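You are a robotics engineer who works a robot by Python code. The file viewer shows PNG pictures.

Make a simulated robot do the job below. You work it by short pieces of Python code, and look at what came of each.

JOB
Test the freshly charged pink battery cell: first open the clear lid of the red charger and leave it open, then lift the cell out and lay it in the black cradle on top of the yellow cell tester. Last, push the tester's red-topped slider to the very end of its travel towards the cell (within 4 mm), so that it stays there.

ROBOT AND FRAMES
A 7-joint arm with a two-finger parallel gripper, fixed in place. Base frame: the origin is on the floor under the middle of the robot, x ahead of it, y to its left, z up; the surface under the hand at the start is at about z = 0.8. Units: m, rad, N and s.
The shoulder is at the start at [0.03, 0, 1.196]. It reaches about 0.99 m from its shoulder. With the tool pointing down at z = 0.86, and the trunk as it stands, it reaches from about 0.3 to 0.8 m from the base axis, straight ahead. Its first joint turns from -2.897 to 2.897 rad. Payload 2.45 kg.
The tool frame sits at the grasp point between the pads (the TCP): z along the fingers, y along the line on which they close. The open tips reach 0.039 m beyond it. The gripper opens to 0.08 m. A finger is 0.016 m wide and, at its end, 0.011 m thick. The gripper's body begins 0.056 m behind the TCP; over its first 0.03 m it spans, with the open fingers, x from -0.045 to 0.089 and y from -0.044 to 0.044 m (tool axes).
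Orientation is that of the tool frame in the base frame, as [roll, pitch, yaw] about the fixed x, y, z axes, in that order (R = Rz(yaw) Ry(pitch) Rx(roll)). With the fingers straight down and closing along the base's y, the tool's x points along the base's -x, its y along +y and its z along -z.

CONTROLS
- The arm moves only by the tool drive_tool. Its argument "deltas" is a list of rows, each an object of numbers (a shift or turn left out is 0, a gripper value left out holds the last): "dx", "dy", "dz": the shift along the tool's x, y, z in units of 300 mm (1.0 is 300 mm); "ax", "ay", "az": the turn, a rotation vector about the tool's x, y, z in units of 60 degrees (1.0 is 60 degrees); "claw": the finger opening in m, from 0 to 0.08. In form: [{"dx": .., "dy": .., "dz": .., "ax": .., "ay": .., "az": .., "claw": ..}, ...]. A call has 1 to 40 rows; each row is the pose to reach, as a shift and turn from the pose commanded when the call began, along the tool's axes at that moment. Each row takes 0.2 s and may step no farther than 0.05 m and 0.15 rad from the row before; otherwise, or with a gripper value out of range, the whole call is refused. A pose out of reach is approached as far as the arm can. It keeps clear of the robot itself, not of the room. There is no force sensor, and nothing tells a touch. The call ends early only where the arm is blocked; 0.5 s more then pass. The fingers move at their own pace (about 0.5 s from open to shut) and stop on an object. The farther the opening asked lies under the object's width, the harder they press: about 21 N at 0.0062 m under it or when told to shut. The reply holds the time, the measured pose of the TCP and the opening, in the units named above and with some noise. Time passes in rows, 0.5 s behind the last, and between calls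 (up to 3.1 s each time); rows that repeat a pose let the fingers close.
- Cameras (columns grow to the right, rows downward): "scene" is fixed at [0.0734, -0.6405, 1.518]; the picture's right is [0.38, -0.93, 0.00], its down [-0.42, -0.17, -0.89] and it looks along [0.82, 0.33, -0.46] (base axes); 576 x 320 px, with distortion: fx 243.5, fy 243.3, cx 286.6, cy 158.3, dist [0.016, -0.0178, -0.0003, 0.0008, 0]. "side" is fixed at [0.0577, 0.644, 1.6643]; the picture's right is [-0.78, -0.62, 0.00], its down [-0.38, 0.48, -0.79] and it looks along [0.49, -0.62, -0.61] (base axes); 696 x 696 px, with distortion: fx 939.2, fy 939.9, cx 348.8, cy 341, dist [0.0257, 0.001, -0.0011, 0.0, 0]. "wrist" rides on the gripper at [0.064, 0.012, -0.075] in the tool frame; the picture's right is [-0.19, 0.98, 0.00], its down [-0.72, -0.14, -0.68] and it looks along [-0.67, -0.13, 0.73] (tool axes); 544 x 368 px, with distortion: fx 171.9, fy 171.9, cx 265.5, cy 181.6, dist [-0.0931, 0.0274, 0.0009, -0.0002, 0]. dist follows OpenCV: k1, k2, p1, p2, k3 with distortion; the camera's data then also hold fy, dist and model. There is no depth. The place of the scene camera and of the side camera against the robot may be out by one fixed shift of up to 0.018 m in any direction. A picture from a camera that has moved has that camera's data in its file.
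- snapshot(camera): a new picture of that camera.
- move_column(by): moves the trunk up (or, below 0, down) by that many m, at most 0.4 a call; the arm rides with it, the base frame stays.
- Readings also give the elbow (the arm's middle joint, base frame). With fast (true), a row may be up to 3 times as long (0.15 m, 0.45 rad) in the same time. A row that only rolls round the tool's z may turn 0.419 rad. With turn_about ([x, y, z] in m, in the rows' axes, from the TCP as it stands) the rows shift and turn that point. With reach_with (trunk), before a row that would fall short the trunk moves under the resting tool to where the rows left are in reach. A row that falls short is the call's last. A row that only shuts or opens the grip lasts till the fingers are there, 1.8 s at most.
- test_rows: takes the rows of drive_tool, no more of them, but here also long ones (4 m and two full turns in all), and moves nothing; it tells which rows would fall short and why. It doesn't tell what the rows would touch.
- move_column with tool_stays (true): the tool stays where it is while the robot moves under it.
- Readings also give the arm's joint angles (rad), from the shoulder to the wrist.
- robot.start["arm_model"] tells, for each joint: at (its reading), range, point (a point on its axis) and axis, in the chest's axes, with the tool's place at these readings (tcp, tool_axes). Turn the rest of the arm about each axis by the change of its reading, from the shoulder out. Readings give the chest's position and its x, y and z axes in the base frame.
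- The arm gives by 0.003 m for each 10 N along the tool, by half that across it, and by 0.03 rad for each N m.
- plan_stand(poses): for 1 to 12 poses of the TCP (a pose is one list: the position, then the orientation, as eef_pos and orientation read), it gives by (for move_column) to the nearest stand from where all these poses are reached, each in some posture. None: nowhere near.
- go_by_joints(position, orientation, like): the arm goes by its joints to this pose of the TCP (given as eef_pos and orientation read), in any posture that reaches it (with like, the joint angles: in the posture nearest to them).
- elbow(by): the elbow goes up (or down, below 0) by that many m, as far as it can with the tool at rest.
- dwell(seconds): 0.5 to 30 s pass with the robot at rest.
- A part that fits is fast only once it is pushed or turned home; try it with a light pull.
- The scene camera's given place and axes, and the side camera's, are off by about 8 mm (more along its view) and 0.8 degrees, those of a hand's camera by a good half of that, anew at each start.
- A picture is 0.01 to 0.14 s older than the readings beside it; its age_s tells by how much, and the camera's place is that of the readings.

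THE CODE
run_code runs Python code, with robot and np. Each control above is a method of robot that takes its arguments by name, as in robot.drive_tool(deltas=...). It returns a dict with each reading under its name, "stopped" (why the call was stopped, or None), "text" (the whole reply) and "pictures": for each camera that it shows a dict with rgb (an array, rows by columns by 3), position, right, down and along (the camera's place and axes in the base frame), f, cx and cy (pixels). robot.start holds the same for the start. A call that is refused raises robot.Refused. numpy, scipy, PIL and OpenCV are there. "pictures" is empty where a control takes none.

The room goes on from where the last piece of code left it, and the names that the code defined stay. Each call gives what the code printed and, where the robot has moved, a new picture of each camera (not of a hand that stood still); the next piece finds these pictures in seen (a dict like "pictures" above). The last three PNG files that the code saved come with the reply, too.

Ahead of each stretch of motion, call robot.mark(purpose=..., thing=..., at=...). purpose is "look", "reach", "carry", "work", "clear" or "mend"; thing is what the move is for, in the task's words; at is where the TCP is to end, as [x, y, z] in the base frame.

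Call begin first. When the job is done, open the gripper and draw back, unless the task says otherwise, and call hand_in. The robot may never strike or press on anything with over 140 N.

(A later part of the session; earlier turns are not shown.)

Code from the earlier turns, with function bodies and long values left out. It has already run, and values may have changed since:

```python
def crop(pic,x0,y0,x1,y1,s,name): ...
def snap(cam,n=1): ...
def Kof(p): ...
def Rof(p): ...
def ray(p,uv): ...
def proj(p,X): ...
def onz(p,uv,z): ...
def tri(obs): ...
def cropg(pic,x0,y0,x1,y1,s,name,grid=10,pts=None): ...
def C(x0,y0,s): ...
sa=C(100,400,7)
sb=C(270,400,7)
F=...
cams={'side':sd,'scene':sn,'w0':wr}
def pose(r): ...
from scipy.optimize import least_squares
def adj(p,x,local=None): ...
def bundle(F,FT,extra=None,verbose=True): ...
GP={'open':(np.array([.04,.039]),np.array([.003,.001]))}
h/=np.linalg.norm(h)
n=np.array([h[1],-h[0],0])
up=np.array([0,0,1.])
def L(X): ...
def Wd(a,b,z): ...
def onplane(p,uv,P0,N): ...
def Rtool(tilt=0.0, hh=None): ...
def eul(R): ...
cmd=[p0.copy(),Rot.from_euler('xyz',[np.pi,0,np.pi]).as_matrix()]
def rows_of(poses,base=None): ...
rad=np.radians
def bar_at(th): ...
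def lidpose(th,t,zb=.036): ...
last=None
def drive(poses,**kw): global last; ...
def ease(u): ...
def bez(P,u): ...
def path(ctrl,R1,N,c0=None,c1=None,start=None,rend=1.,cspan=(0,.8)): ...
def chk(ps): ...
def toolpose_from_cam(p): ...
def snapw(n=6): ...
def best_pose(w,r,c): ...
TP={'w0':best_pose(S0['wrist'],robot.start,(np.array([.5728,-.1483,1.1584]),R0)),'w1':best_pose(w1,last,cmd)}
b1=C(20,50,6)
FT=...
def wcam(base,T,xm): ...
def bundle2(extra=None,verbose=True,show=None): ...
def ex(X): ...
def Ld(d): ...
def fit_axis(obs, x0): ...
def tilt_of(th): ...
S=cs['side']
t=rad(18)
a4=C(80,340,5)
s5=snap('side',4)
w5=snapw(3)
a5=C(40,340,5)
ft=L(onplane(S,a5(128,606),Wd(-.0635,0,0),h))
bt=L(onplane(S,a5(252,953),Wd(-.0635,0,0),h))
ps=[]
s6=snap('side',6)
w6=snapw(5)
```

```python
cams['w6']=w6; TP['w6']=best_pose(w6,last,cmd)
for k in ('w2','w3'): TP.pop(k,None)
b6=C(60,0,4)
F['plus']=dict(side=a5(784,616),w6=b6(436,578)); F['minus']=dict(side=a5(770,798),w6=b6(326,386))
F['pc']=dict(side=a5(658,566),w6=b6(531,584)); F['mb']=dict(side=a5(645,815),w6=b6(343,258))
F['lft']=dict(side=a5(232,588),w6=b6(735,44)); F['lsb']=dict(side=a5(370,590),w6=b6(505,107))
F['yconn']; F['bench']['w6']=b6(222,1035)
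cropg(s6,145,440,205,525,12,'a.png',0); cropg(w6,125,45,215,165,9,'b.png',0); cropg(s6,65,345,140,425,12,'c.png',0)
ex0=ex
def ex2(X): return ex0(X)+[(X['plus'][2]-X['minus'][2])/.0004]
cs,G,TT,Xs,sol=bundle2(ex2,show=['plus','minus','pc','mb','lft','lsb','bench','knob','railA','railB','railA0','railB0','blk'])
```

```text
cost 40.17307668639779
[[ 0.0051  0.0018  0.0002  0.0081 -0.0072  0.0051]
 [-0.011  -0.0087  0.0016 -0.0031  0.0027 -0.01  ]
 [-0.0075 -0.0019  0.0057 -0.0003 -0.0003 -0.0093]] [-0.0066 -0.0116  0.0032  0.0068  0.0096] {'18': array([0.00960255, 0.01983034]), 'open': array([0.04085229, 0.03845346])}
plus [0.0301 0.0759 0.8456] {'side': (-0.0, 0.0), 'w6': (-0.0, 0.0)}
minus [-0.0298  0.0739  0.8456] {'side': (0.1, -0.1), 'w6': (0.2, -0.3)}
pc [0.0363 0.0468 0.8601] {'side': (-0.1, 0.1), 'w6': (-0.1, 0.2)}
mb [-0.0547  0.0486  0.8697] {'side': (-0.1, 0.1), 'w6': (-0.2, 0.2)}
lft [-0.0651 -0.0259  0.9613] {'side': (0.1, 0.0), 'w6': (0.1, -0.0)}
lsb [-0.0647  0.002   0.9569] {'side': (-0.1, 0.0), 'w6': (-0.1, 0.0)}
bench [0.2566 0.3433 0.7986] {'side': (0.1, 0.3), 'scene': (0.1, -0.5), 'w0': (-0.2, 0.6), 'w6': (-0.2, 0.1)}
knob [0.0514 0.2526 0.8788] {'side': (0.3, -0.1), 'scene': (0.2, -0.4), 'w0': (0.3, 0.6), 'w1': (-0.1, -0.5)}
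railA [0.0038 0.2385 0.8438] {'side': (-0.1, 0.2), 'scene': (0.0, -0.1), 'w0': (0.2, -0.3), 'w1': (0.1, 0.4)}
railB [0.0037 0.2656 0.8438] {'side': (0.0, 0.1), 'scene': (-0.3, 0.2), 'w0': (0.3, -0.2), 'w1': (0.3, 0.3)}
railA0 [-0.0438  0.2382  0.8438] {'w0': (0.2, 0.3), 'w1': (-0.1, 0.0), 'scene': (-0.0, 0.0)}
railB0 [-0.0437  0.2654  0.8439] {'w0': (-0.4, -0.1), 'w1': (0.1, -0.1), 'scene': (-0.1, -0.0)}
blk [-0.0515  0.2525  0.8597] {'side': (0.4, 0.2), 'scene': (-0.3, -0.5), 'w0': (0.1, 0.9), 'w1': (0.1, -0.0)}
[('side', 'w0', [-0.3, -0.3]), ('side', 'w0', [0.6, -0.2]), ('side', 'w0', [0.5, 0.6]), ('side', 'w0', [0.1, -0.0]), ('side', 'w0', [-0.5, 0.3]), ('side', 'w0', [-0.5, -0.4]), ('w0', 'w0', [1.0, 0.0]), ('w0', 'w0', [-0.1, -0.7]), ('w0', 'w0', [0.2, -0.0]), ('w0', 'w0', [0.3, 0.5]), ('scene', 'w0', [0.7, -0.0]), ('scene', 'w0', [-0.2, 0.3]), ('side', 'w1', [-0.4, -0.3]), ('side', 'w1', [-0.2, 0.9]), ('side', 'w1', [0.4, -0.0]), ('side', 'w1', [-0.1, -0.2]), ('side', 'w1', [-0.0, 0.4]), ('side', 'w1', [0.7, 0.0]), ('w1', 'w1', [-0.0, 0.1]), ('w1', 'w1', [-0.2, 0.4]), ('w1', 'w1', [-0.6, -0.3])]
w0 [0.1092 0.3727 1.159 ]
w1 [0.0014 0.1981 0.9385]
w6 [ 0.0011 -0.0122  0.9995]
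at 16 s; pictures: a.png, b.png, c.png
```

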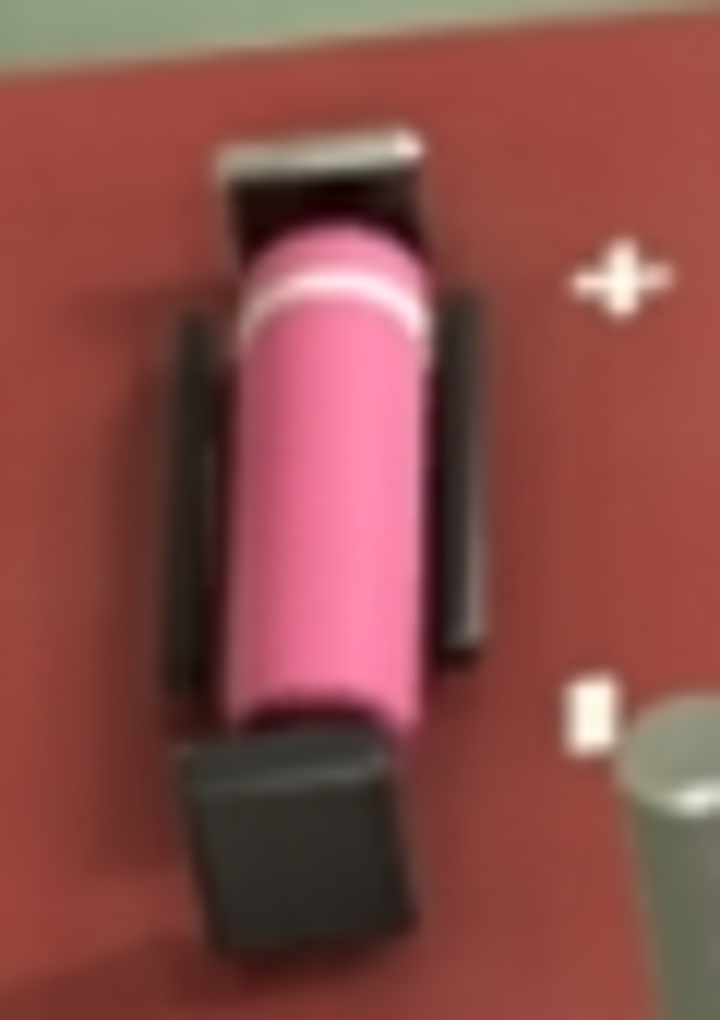

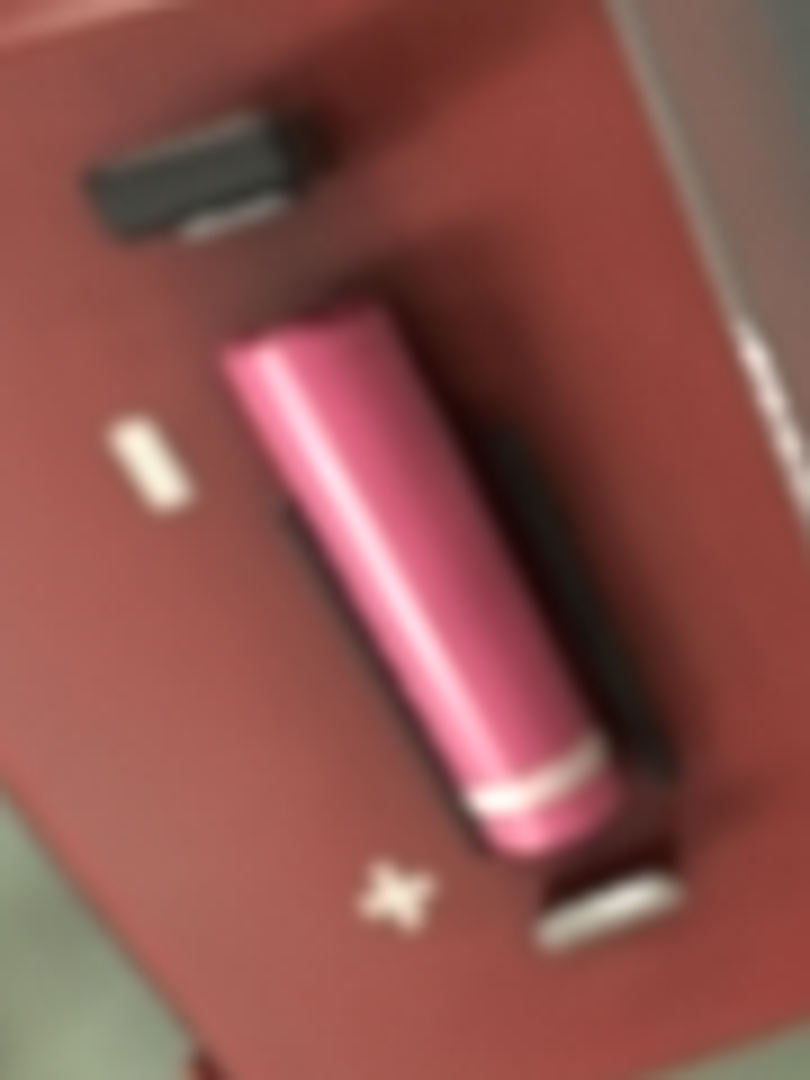

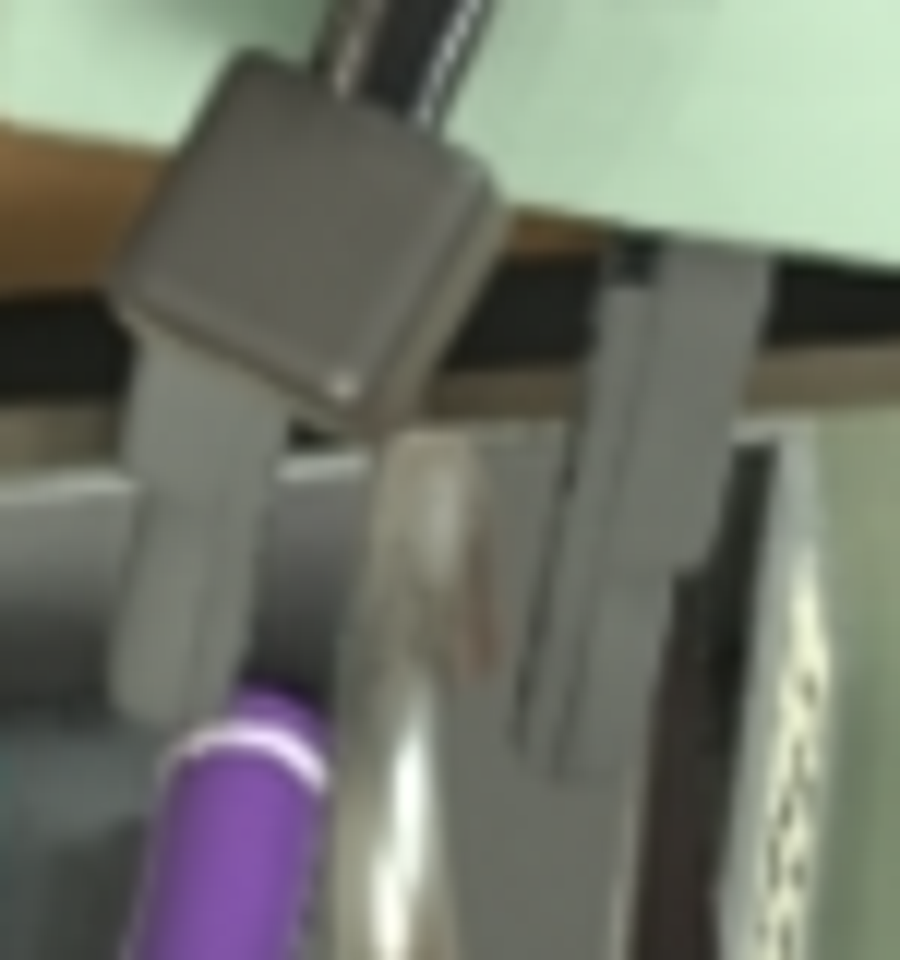

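```python
a6=C(145,440,12); b6=C(125,45,9); S=cs['side']; W6=cs['w6']
def fit_cyl(obs,x0,zprior=None):
    # x: n0, z, r, yaw (dn/dh), at h=0
    def res(x):
        r=[]; P=np.array([0,x[0],x[1]]); A=np.array([np.cos(x[3]),np.sin(x[3]),0])
        for c,uv,sg in obs:
            o,d=ray(c,uv); o=L(o); d=Ld(d); N=np.cross(A,d); N/=np.linalg.norm(N)
            if N[1]<0: N=-N
            r.append(((o-P)@N-sg*x[2])*1000)
        if zprior: r.append((x[1]-x[2]-zprior)*1000)
        return r
    s=least_squares(res,x0); print('n,z,r,yaw',s.x.round(4),np.round(s.fun,2)); return s.x
obs=[(S,a6(238,350),-1),(S,a6(224,700),-1),(S,a6(431,340),1),(S,a6(419,700),1),(W6,b6(226,360),1),(W6,b6(470,805),1),(W6,b6(388,310),-1),(W6,b6(605,745),-1)]
cx=fit_cyl(obs,[.05,.855,.009,0])
zt=cx[1]+cx[2]
print('ends',L(onz(S,a6(320,693),zt)),L(onz(S,a6(335,224),zt)),L(onz(W6,b6(300,325),zt)),L(onz(W6,b6(550,848),zt-.001)))
for nm,us,uw in [('rear rail near',a6(186,672),b6(500,432)),('rear rail far',a6(192,315),b6(660,765)),('front rail near',a6(462,635),b6(292,510))]:
    X,e=tri([(S,us),(W6,uw)]); print(nm,L(X).round(4),e)
print('front rail foot',L(onplane(S,a6(462,662),X,h)))
# tester deck and rails
W1=cs['w1']
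for nm,us,uw in [('deck far rear',sb(225,290),b1(1140,765)),('deck far front',sb(715,248),b1(680,1068)),('slider foot a',sb(432,318),b1(942,852)),('slider foot b',sb(527,312),b1(846,908))]:
    X,e=tri([(S,us),(W1,uw)]); print(nm,L(X).round(4),e)
print('block top corners',[L(onz(W1,b1(*q),Xs['blk'][2])).round(4) for q in [(85,255),(505,152),(565,232),(200,347)]])
print('block foot',L(onplane(S,sb(452,740),Wd(-.0555,0,0),h)),L(onplane(S,sb(624,722),Wd(-.0555,0,0),h)))
print('rail foot',L(onplane(S,sb(444,690),Wd(-.0445,0,0),h)))
print('knob dia',np.linalg.norm(onz(S,sb(423,138),.879)-onz(S,sb(522,138),.879)))
print('knob red bottom',L(onplane(S,sb(476,238),Wd(.0514-.008,0,0),h)),'contact',L(onplane(S,sb(479,288),Wd(.044,0,0),h)))
```

```text
n,z,r,yaw [ 0.0485  0.8529  0.0094 -0.0091] [-0.2   0.17  0.04 -0.01 -0.33  0.31  0.2  -0.17]
ends [-0.03962661  0.05021222  0.86229062] [0.0244774  0.04918653 0.86229062] [-0.03967214  0.04694224  0.86229062] [0.02473432 0.04961894 0.86129062]
rear rail near [-0.0218  0.0346  0.8482] [array([-0.1,  0. ]), array([-0.1,  0.1])]
rear rail far [0.022  0.0335 0.8534] [array([-0.4,  0.2]), array([-0.3,  0.3])]
front rail near [-0.0206  0.0614  0.8486] [array([-0.2,  0.1]), array([-0.1,  0.2])]
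front rail foot [-0.02062401  0.06116367  0.84494721]
deck far rear [0.0499 0.2083 0.847 ] [array([1.1, 0.7]), array([1.7, 0.1])]
deck far front [0.0566 0.2955 0.8407] [array([-0.7,  0.9]), array([-0.4,  1.6])]
slider foot a [0.0481 0.244  0.8389] [array([ 0.1, -0. ]), array([ 0.1, -0.1])]
slider foot b [0.0477 0.261  0.8388] [array([-0., -0.]), array([-0.,  0.])]
block top corners [array([-0.0547,  0.2665,  0.8597]), array([-0.0552,  0.2375,  0.8597]), array([-0.0483,  0.2373,  0.8597]), array([-0.0478,  0.266 ,  0.8597])]
block foot [-0.0555      0.23739696  0.84143156] [-0.0555      0.26642185  0.84203974]
rail foot [-0.0445      0.23712294  0.84181681]
knob dia 0.017537228721335986
knob red bottom [0.0434     0.25177616 0.86213758] contact [0.044      0.2521429  0.84929862]
at 16 s; pictures: none, as the robot has not moved
```

```python
def tipz(w): return .039-.6*(.04-w/2)-.0001
def outline(w):
    tz=tipz(w); P=[]
    def rect(y0,y1,z0,z1):
        for a_ in np.linspace(0,1,25): P.extend([(y0+(y1-y0)*a_,z0),(y0+(y1-y0)*a_,z1),(y0,z0+(z1-z0)*a_),(y1,z0+(z1-z0)*a_)])
    for s_ in(-1,1): rect(s_*w/2,s_*(w/2+.011),tz-.02,tz); rect(s_*w/2,s_*(w/2+.016),tz-.075,tz-.02)
    rect(-.045,.045,-.1,-.056); rect(-.05,.05,-.2,-.1)
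    return np.array(P)
lidpts=[]
for A,B in [((-.008,.846),(.002,.957)),((.002,.957),(-.026,.9613)),((-.026,.9613),(-.037,.852)),((-.018,.96),(-.015,.989))]:
    lidpts+=[np.array(A)+(np.array(B)-A)*u for u in np.linspace(0,1,40)]
lidpts+=[np.array([-.015,.989])+.005*np.array([np.cos(u),np.sin(u)]) for u in np.linspace(0,6.3,16)]
lidpts=np.array(lidpts)
def clear(ps,w=.026):
    out=[]; prev=tuple(cmd)
    for p,R,c in ps:
        m=1
        for u in(.33,.66,1):
            pp=prev[0]+(p-prev[0])*u; o=outline(c or w); q=np.array([L(pp+R@np.array([0,y,z]))[1:] for y,z in o])
            m=min(m,np.min(np.linalg.norm(q[:,None]-lidpts[None],axis=2)))
        out.append(round(m*1000)); prev=(p,R)
    return out
CELL=Wd(-.0075,.0487,.8545); Rc=Rtool(rad(5))
pc=CELL-Rc[:,2]*.0173
pre=pc-Rc[:,2]*.03
b=-cmd[1][:,2]
ps=path([cmd[0]+b*.075,Wd(-.004,.085,1.09),Wd(-.007,.075,.99),pre],Rc,14,None,.027)
for q in ps[:4]: pass
ps=[(p,R,.024 if i<4 else .028) for i,(p,R,c) in enumerate(ps)]
chk(ps); print([L(p).round(3).tolist() for p,_,_ in ps]); print(clear(ps)); print(clear([(pre,Rc,.028),(pc,Rc,.018)]))
```

```text
14 rows; max step 0.0258 0.024144569389834152
[[-0.0, -0.011, 1.004], [-0.0, -0.007, 1.013], [-0.0, 0.0, 1.026], [-0.001, 0.013, 1.041], [-0.002, 0.032, 1.052], [-0.004, 0.055, 1.045], [-0.005, 0.065, 1.022], [-0.006, 0.067, 0.996], [-0.007, 0.066, 0.971], [-0.007, 0.063, 0.949], [-0.007, 0.059, 0.93], [-0.007, 0.056, 0.915], [-0.007, 0.054, 0.905], [-0.008, 0.053, 0.902]]
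[7, 7, 8, 19, 34, 46, 47, 42, 36, 31, 29, 23, 14, 12]
[0, 10]
at 16 s; pictures: none, as the robot has not moved
```

```python
robot.mark(purpose='reach',thing="pink battery cell",at=pc.tolist())
r=drive(ps)
s7=snap('side',6); w7=snapw(5)
cams['w7']=w7; TP['w7']=best_pose(w7,last,cmd); print(L(TP['w7'][0]),L(cmd[0]))
cropg(s7,110,380,250,560,6,'a.png',0); cropg(w7,180,20,360,220,6,'b.png',0)
```

```text
stopped None | t 19.7 | L [-0.0059  0.0522  0.8991] | err(tool) [-0.0016  0.0004  0.0026] [-0.    -0.002 -0.004] | w 0.0284 | q [-0.391, 1.176, -0.328, 1.162, 0.489, 0.803, 0.71] [-0.225, 0.315]
cam pos sd [0. 0. 0.]
[-0.00653102  0.05215363  0.9001341 ] [-0.0075      0.05282247  0.90162001]
at 20 s; pictures: scene, wrist, side, a.png, b.png
```

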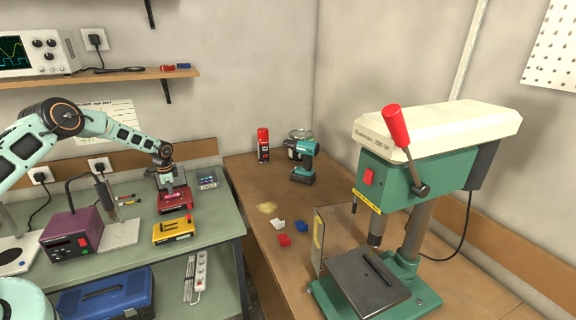

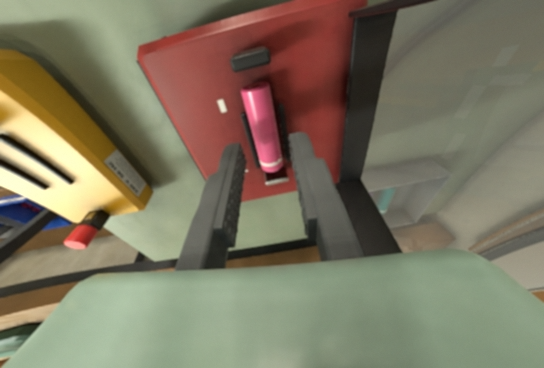

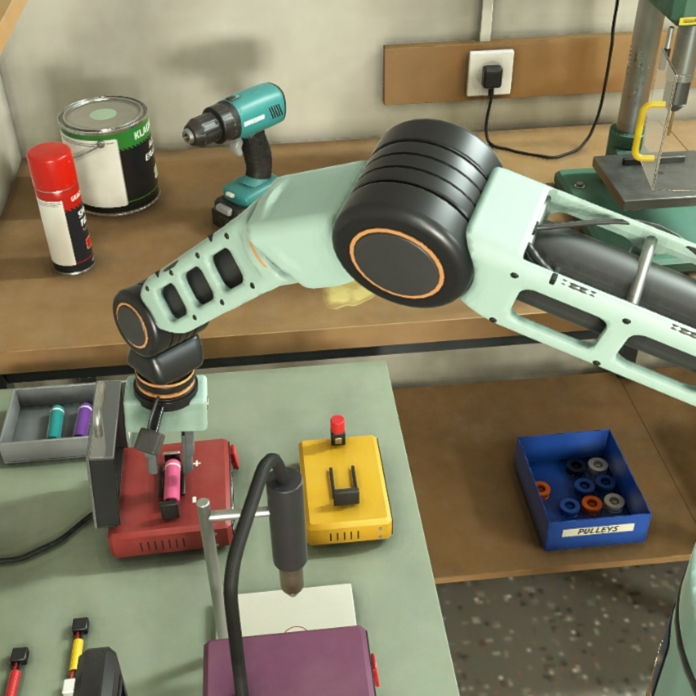

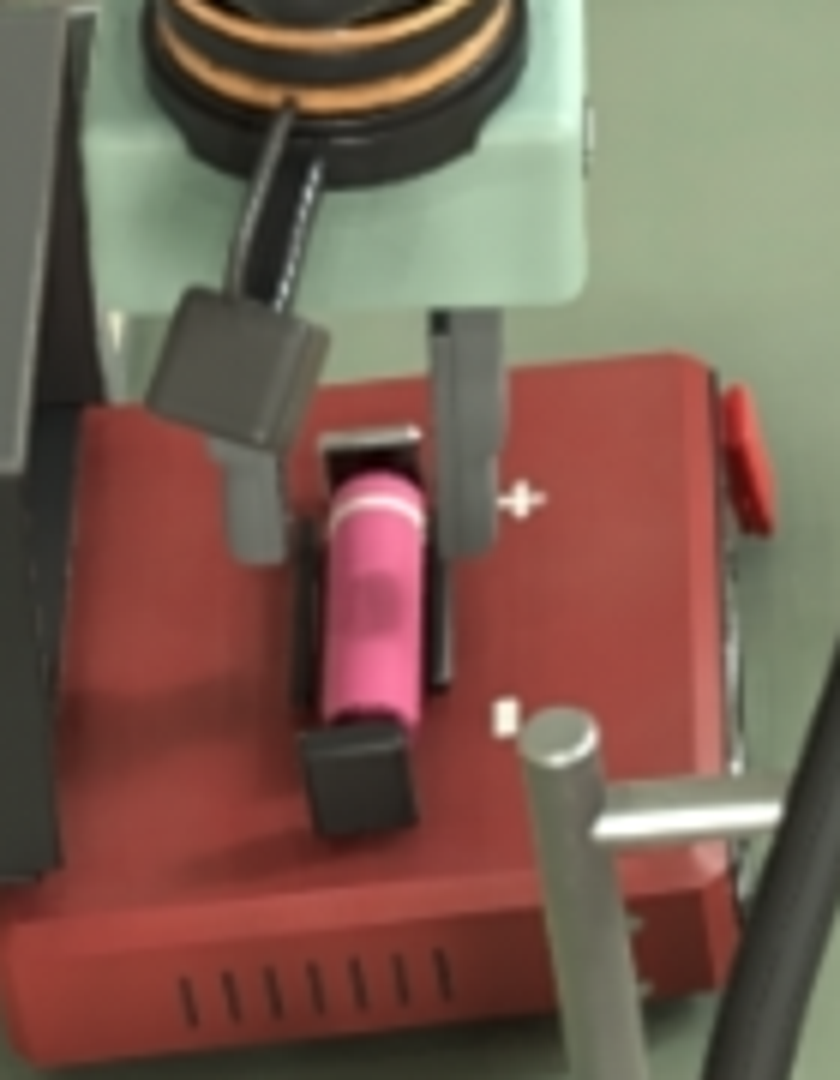

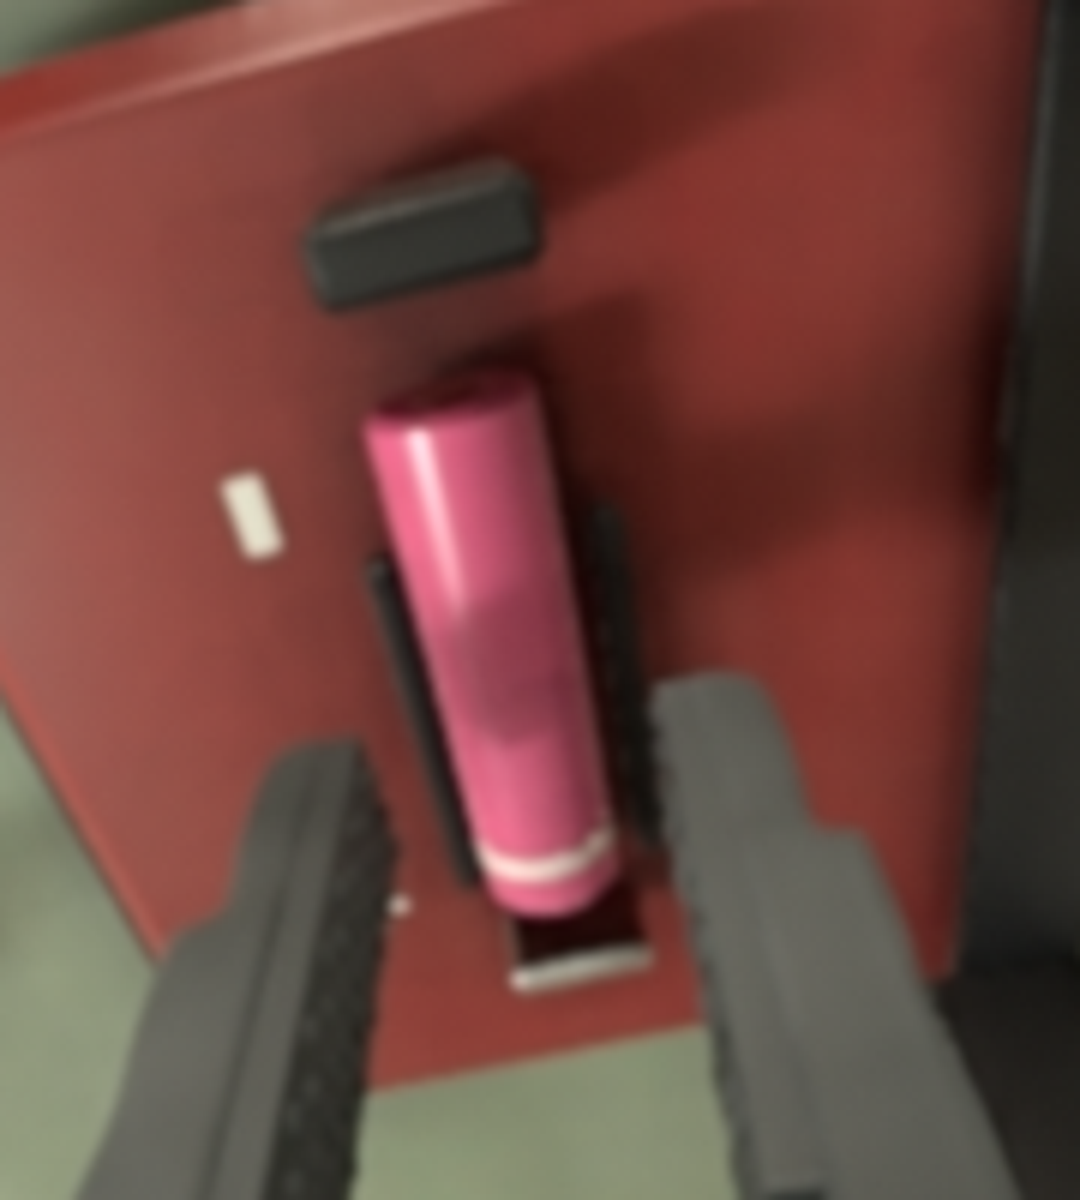

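```python
a7=C(110,380,6); b7=C(180,20,6)
F['minus']['w7']=b7(251,515); F['pc']['w7']=b7(581,968); F['mb']['w7']=b7(422,232)
F['frn']=dict(side=a6(462,635),w6=b6(292,510),w7=b7(377,568)); F['rrn']=dict(side=a6(186,672),w6=b6(500,432),w7=b7(606,512))
GP['28']=(np.array([.0147,.0232]),np.array([.001,.002]))
FT+=[('side','w7',1,1,1,a7(232,562),'28'),('side','w7',1,1,0,a7(283,565),'28'),('side','w7',-1,1,0,a7(440,558),'28'),('side','w7',-1,1,1,a7(492,555),'28'),
     ('w7','w7',-1,1,0,b7(357,740),'28'),('w7','w7',-1,-1,0,b7(397,860),'28'),('w7','w7',1,1,0,b7(652,690),'28')]
cs,G,TT,Xs,sol=bundle2(ex2,show=['plus','minus','pc','mb','frn','rrn','knob','railA','railB','railA0','railB0','blk'])
S=cs['side'];W6=cs['w6'];W7=cs['w7']
obs=[(S,a6(238,350),-1),(S,a6(224,700),-1),(S,a6(431,340),1),(S,a6(419,700),1),(W6,b6(226,360),1),(W6,b6(470,805),1),(W6,b6(388,310),-1),(W6,b6(605,745),-1),
 (W7,b7(366,435),1),(W7,b7(477,850),1),(W7,b7(538,390),-1),(W7,b7(613,830),-1)]
cx=fit_cyl(obs,[.05,.855,.009,0])
zt=cx[1]+cx[2]
print('ends',L(onz(S,a6(320,693),zt)),L(onz(S,a6(335,224),zt)),L(onz(W7,b7(450,418),zt)),L(onz(W7,b7(555,915),zt)))
```

```text
cost 46.84953128663146
[[ 0.0057  0.0014 -0.0001  0.0081 -0.0082  0.0038]
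 [-0.0116 -0.0078  0.0014 -0.0028  0.002  -0.0109]
 [-0.0075 -0.0017  0.006   0.     -0.001  -0.0085]] [-0.0062 -0.0114  0.0022  0.0069  0.0097] {'18': array([0.00954849, 0.01989651]), '28': array([0.01494764, 0.02248451]), 'open': array([0.04084368, 0.038588  ])}
plus [0.0301 0.0761 0.8465] {'side': (-0.0, 0.1), 'w6': (-0.0, 0.1)}
minus [-0.0296  0.0741  0.8465] {'side': (0.2, -0.2), 'w6': (0.2, 0.0), 'w7': (0.1, -0.4)}
pc [0.0361 0.0471 0.8613] {'side': (-0.0, 0.0), 'w6': (-0.2, 0.3), 'w7': (0.1, -0.1)}
mb [-0.0546  0.0485  0.8707] {'side': (-0.3, 0.1), 'w6': (-0.2, 0.1), 'w7': (-0.2, 0.1)}
frn [-0.0209  0.0615  0.8496] {'side': (-0.2, 0.2), 'w6': (-0.4, -0.0), 'w7': (0.0, 0.4)}
rrn [-0.0218  0.0346  0.8493] {'side': (-0.3, 0.0), 'w6': (0.0, 0.1), 'w7': (-0.4, 0.0)}
knob [0.0516 0.2525 0.8791] {'side': (0.3, -0.1), 'scene': (0.2, -0.4), 'w0': (0.3, 0.6), 'w1': (-0.2, -0.5)}
railA [0.0041 0.2383 0.8442] {'side': (-0.1, 0.2), 'scene': (0.0, -0.1), 'w0': (0.2, -0.3), 'w1': (0.1, 0.4)}
railB [0.0039 0.2654 0.8442] {'side': (0.0, 0.1), 'scene': (-0.3, 0.2), 'w0': (0.3, -0.2), 'w1': (0.3, 0.4)}
railA0 [-0.0435  0.2379  0.8441] {'w0': (0.2, 0.3), 'w1': (-0.1, 0.0), 'scene': (-0.0, 0.0)}
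railB0 [-0.0435  0.2651  0.8442] {'w0': (-0.4, -0.1), 'w1': (0.1, -0.1), 'scene': (-0.1, -0.0)}
blk [-0.0512  0.2522  0.86  ] {'side': (0.4, 0.2), 'scene': (-0.3, -0.5), 'w0': (0.2, 0.9), 'w1': (0.1, 0.0)}
[('side', 'w0', [-0.2, -0.3]), ('side', 'w0', [0.4, -0.3]), ('side', 'w0', [0.5, 0.6]), ('side', 'w0', [-0.1, -0.1]), ('side', 'w0', [-0.4, 0.3]), ('side', 'w0', [-0.4, -0.4]), ('w0', 'w0', [0.7, -0.1]), ('w0', 'w0', [-0.2, -0.4]), ('w0', 'w0', [0.1, -0.3]), ('w0', 'w0', [0.2, 0.8]), ('scene', 'w0', [0.7, -0.0]), ('scene', 'w0', [-0.2, 0.3]), ('side', 'w1', [-0.4, -0.4]), ('side', 'w1', [-0.2, 1.0]), ('side', 'w1', [0.4, 0.1]), ('side', 'w1', [-0.1, -0.3]), ('side', 'w1', [-0.0, 0.5]), ('side', 'w1', [0.8, 0.2]), ('w1', 'w1', [-0.2, -0.0]), ('w1', 'w1', [-0.2, 0.7]), ('w1', 'w1', [-0.9, -0.4]), ('side', 'w7', [0.3, 0.1]), ('side', 'w7', [0.3, -0.7]), ('side', 'w7', [0.3, -0.3]), ('side', 'w7', [-0.0, 0.0]), ('w7', 'w7', [0.6, 0.2]), ('w7', 'w7', [-0.2, -1.6]), ('w7', 'w7', [0.7, 0.3])]
w0 [0.1092 0.3727 1.159 ]
w1 [0.0017 0.1981 0.9387]
w6 [ 0.0012 -0.0119  0.9997]
w7 [-0.0069  0.0518  0.8997]
n,z,r,yaw [ 0.0487  0.8535  0.0093 -0.0091] [-0.33 -0.02  0.01 -0.1  -0.38  0.31  0.07 -0.25  0.01  0.14  0.41  0.12]
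ends [-0.03920269  0.05026402  0.8628466 ] [0.02485557 0.04932005 0.8628466 ] [-0.03849448  0.04941491  0.8628466 ] [0.02437377 0.04930603 0.8628466 ]
at 20 s; pictures: none, as the robot has not moved
```

```python
off=np.array([.0006,-.0008,-.0017])   # actual minus commanded, in (h,n,z)
CELL=Wd(-.0072,.049,.8545)
pc=CELL-Rc[:,2]*.0171-(off[0]*h+off[1]*n+off[2]*up)
ps=path([pc-Rc[:,2]*.0016],Rc,6,None,.024)
ps+=[(pc-Rc[:,2]*.0016,Rc,.024),(pc,Rc,.011),(pc,Rc,.011)]
chk(ps); print(L(pc))
r=drive(ps)
s8=snap('side',6); w8=snapw(5)
cams['w8']=w8; TP['w8']=best_pose(w8,last,cmd); print(L(TP['w8'][0]),L(cmd[0]))
cropg(s8,110,400,250,560,7,'a.png',0); cropg(w8,180,0,360,220,5,'b.png',0)
```

```text
9 rows; max step 0.0065 1.6267206773538368e-16
[-0.0078      0.05129036  0.87323493]
stopped None | t 21.6 | L [-0.0075  0.0514  0.8723] | err(tool) [-0.0003 -0.0002  0.0009] [-0.    -0.002 -0.004] | w 0.0177 | q [-0.384, 1.227, -0.318, 1.134, 0.492, 0.78, 0.71] [-0.225, 0.315]
cam pos sd [0. 0. 0.]
[-0.00684935  0.0505816   0.87321947] [-0.0078      0.05129036  0.87323493]
at 22 s; pictures: scene, wrist, side, a.png, b.png
```

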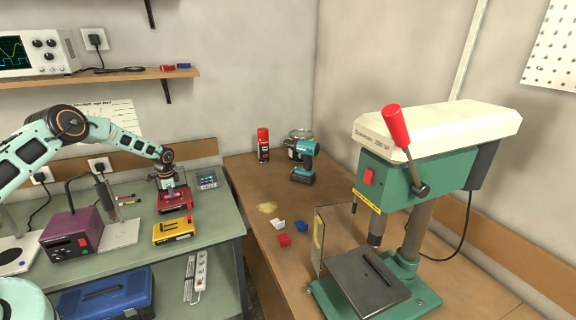

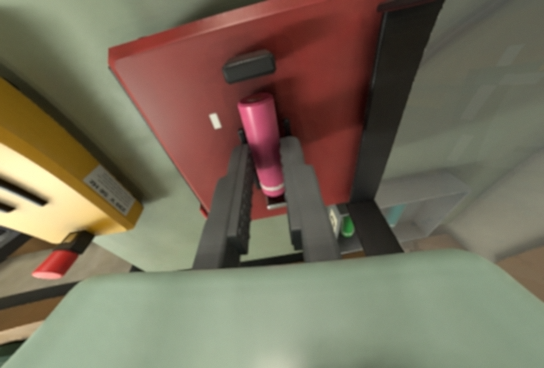

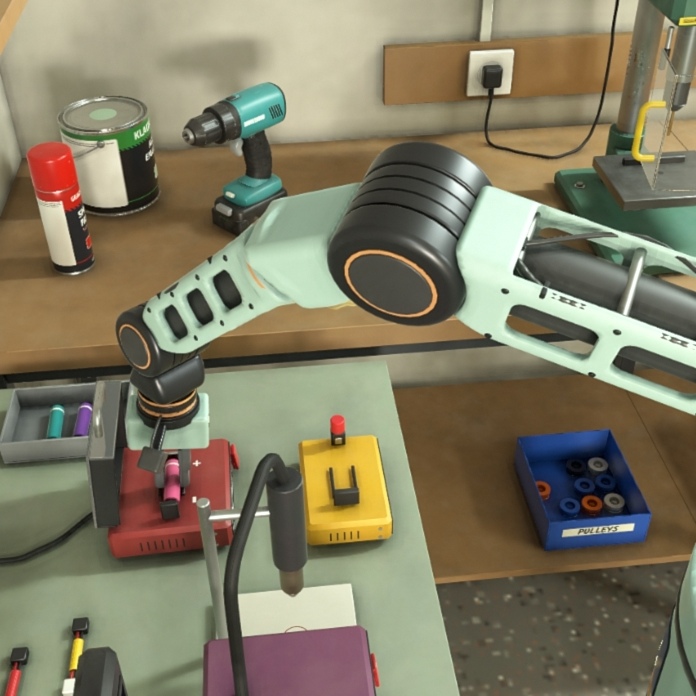

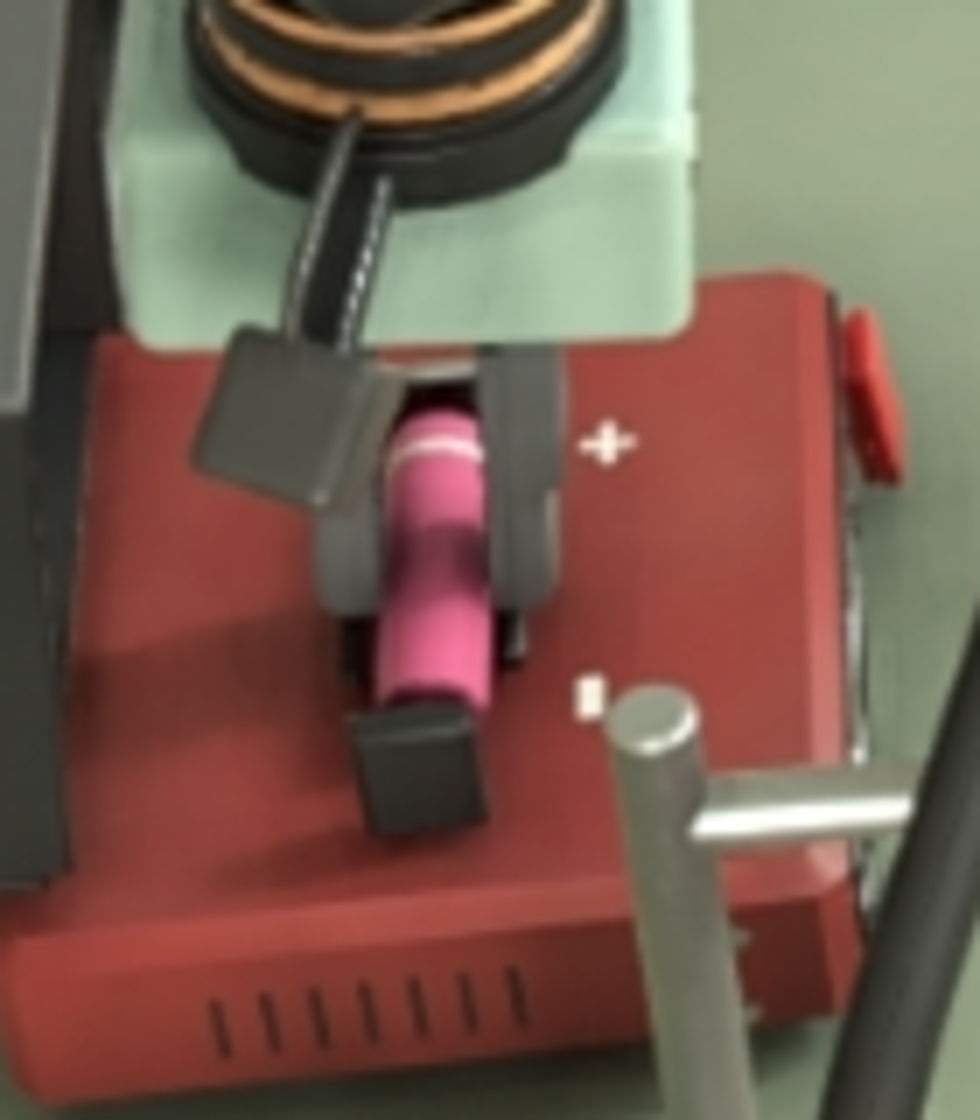

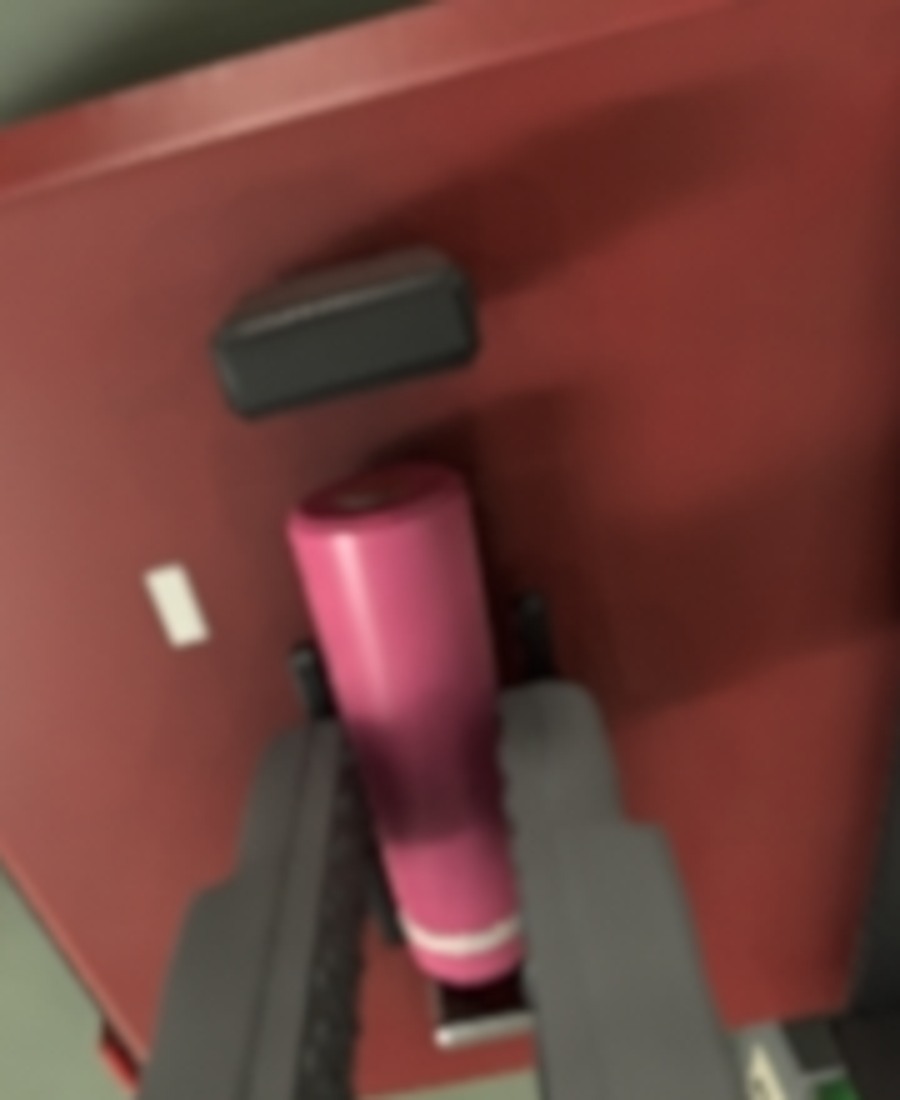

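```python
b8=C(180,0,5); a8=C(110,400,7)
F['minus']['w8']=b8(177,606); F['mb']['w8']=b8(348,342); F['frn']['w8']=b8(301,657); F['rrn']['w8']=b8(532,605)
FT+=[('side','w8',1,1,1,a8(322,614),'18'),('side','w8',1,1,0,a8(381,617),'18'),('side','w8',-1,1,0,a8(492,610),'18'),('side','w8',-1,1,1,a8(551,606),'18'),
     ('w8','w8',-1,1,0,b8(338,718),'18'),('w8','w8',1,1,0,b8(498,692),'18')]
cs,G,TT,Xs,sol=bundle2(ex2,show=['minus','mb','frn','rrn','knob','railA','railB','railA0','railB0','blk'])
S=cs['side'];W8=cs['w8']
obs=[(S,a8(390,480),-1),(S,a8(376,690),-1),(S,a8(490,690),1),(W8,b8(290,530),1),(W8,b8(400,915),1),(W8,b8(466,490),-1),(W8,b8(497,680),-1)]
cx=fit_cyl(obs,[.05,.855,.009,0])
X,e=tri([(S,a8(433,684)),(W8,b8(378,522))]); print('near end top',L(X),e)
X,e=tri([(S,a8(438,443)),(W8,b8(465,945))]); print('ring top',L(X),e)
print(TT['w8'][1].T@(Wd(-.007,cx[0],cx[1])-TT['w8'][0]))
```

```text
cost 50.15855673487017
[[ 0.0055  0.0014 -0.0001  0.0083 -0.0084  0.004 ]
 [-0.0116 -0.0079  0.0014 -0.0031  0.0018 -0.011 ]
 [-0.0076 -0.0017  0.0061  0.0002 -0.0012 -0.0086]] [-0.0064 -0.0114  0.0024  0.007   0.0097] {'18': array([0.0094611 , 0.02003701]), '28': array([0.01491116, 0.02246525]), 'open': array([0.04079841, 0.03856199])}
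minus [-0.0292  0.0739  0.8461] {'side': (0.2, -0.2), 'w6': (0.2, 0.1), 'w7': (0.1, -0.3), 'w8': (0.0, -0.1)}
mb [-0.0542  0.0482  0.8702] {'side': (-0.4, 0.1), 'w6': (0.0, 0.2), 'w7': (0.0, 0.4), 'w8': (-0.4, -0.3)}
frn [-0.0208  0.0614  0.8491] {'side': (-0.1, 0.4), 'w6': (-0.5, -0.2), 'w7': (-0.2, 0.1), 'w8': (0.3, 0.5)}
rrn [-0.0215  0.0344  0.8489] {'side': (-0.4, -0.0), 'w6': (0.1, 0.0), 'w7': (-0.3, 0.1), 'w8': (-0.2, -0.1)}
knob [0.0517 0.2524 0.8789] {'side': (0.3, -0.1), 'scene': (0.2, -0.5), 'w0': (0.3, 0.6), 'w1': (-0.2, -0.5)}
railA [0.0042 0.2382 0.8439] {'side': (-0.1, 0.2), 'scene': (0.0, -0.1), 'w0': (0.2, -0.3), 'w1': (0.1, 0.4)}
railB [0.004  0.2653 0.8439] {'side': (0.0, 0.1), 'scene': (-0.3, 0.2), 'w0': (0.3, -0.2), 'w1': (0.2, 0.3)}
railA0 [-0.0434  0.2379  0.8439] {'w0': (0.2, 0.3), 'w1': (-0.1, 0.0), 'scene': (-0.0, 0.0)}
railB0 [-0.0434  0.2651  0.844 ] {'w0': (-0.4, -0.2), 'w1': (0.1, -0.1), 'scene': (-0.1, -0.0)}
blk [-0.0511  0.2522  0.8598] {'side': (0.3, 0.2), 'scene': (-0.3, -0.5), 'w0': (0.2, 0.9), 'w1': (0.0, 0.0)}
[('side', 'w0', [-0.2, -0.3]), ('side', 'w0', [0.3, -0.3]), ('side', 'w0', [0.6, 0.6]), ('side', 'w0', [-0.1, -0.1]), ('side', 'w0', [-0.3, 0.3]), ('side', 'w0', [-0.4, -0.4]), ('w0', 'w0', [0.6, -0.2]), ('w0', 'w0', [-0.3, -0.3]), ('w0', 'w0', [0.1, -0.4]), ('w0', 'w0', [0.1, 0.8]), ('scene', 'w0', [0.6, -0.0]), ('scene', 'w0', [-0.2, 0.3]), ('side', 'w1', [-0.3, -0.4]), ('side', 'w1', [-0.1, 1.1]), ('side', 'w1', [0.5, 0.2]), ('side', 'w1', [-0.2, -0.3]), ('side', 'w1', [-0.1, 0.5]), ('side', 'w1', [0.7, 0.2]), ('w1', 'w1', [-0.2, -0.2]), ('w1', 'w1', [-0.2, 0.6]), ('w1', 'w1', [-1.2, -0.6]), ('side', 'w7', [0.4, 0.1]), ('side', 'w7', [0.4, -0.7]), ('side', 'w7', [0.2, -0.3]), ('side', 'w7', [-0.0, -0.0]), ('w7', 'w7', [0.4,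 0.1]), ('w7', 'w7', [-0.3, -1.5]), ('w7', 'w7', [0.6, 0.2]), ('side', 'w8', [-0.0, 0.3]), ('side', 'w8', [-0.1, -0.4]), ('side', 'w8', [0.4, 0.0]), ('side', 'w8', [0.2, 0.3]), ('w8', 'w8', [0.7, 0.4]), ('w8', 'w8', [0.6, 0.3])]
w0 [0.1092 0.3727 1.159 ]
w1 [0.0017 0.1982 0.9387]
w6 [ 0.0013 -0.012   0.9996]
w7 [-0.0068  0.0517  0.8995]
w8 [-0.0071  0.0507  0.8735]
n,z,r,yaw [ 0.0489  0.8531  0.0092 -0.0023] [ 0.03 -0.26  0.08 -0.06 -0.02  0.22  0.01]
near end top [-0.03785005  0.0495908   0.86109749] [array([-0.5,  0.1]), array([-1. ,  0.6])]
ring top [0.01390407 0.04954677 0.86558143] [array([-0. ,  0.1]), array([0. , 0.2])]
[-7.60998601e-06  7.32235443e-05  2.04077087e-02]
at 22 s; pictures: none, as the robot has not moved
```

```python
R0t=Rtool(0)
pl=Wd(-.012,.2517,.8695); prel=pl+up*.016
b=-cmd[1][:,2]
ps=path([cmd[0]+b*.07,Wd(-.012,.2517,.96),prel],R0t,14,None,.011)
chk(ps); print([L(p).round(3).tolist() for p,_,_ in ps]); print(clear(ps))
robot.mark(purpose='carry',thing="pink battery cell to the tester's black cradle",at=pl.tolist())
r=drive(ps)
s9=snap('side',6); w9=snapw(5)
cams['w9']=w9; TP['w9']=best_pose(w9,last,cmd); print(L(TP['w9'][0]),L(cmd[0]))
cropg(s9,280,390,410,550,7,'a.png',0); cropg(w9,180,20,360,250,5,'b.png',0)
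```

```text
14 rows; max step 0.0265 0.009286372842243889
[[-0.008, 0.052, 0.877], [-0.008, 0.055, 0.886], [-0.008, 0.064, 0.899], [-0.008, 0.079, 0.912], [-0.009, 0.1, 0.922], [-0.009, 0.125, 0.929], [-0.01, 0.151, 0.933], [-0.01, 0.177, 0.934], [-0.011, 0.202, 0.931], [-0.011, 0.224, 0.923], [-0.012, 0.241, 0.912], [-0.012, 0.249, 0.899], [-0.012, 0.252, 0.889], [-0.012, 0.252, 0.886]]
[11, 12, 16, 27, 46, 69, 94, 119, 144, 166, 184, 197, 202, 202]
stopped None | t 24.8 | L [-0.0115  0.2526  0.8849] | err(tool) [-0.0005 -0.0009  0.0006] [-0.007  0.005 -0.005] | w 0.0177 | q [-0.237, 0.942, -0.262, 1.782, 0.483, 0.48, 0.424] [-0.225, 0.315]
cam pos sd [0. 0. 0.]
[-0.01101287  0.25142693  0.88502158] [-0.012   0.2517  0.8855]
at 25 s; pictures: scene, wrist, side, a.png, b.png
```

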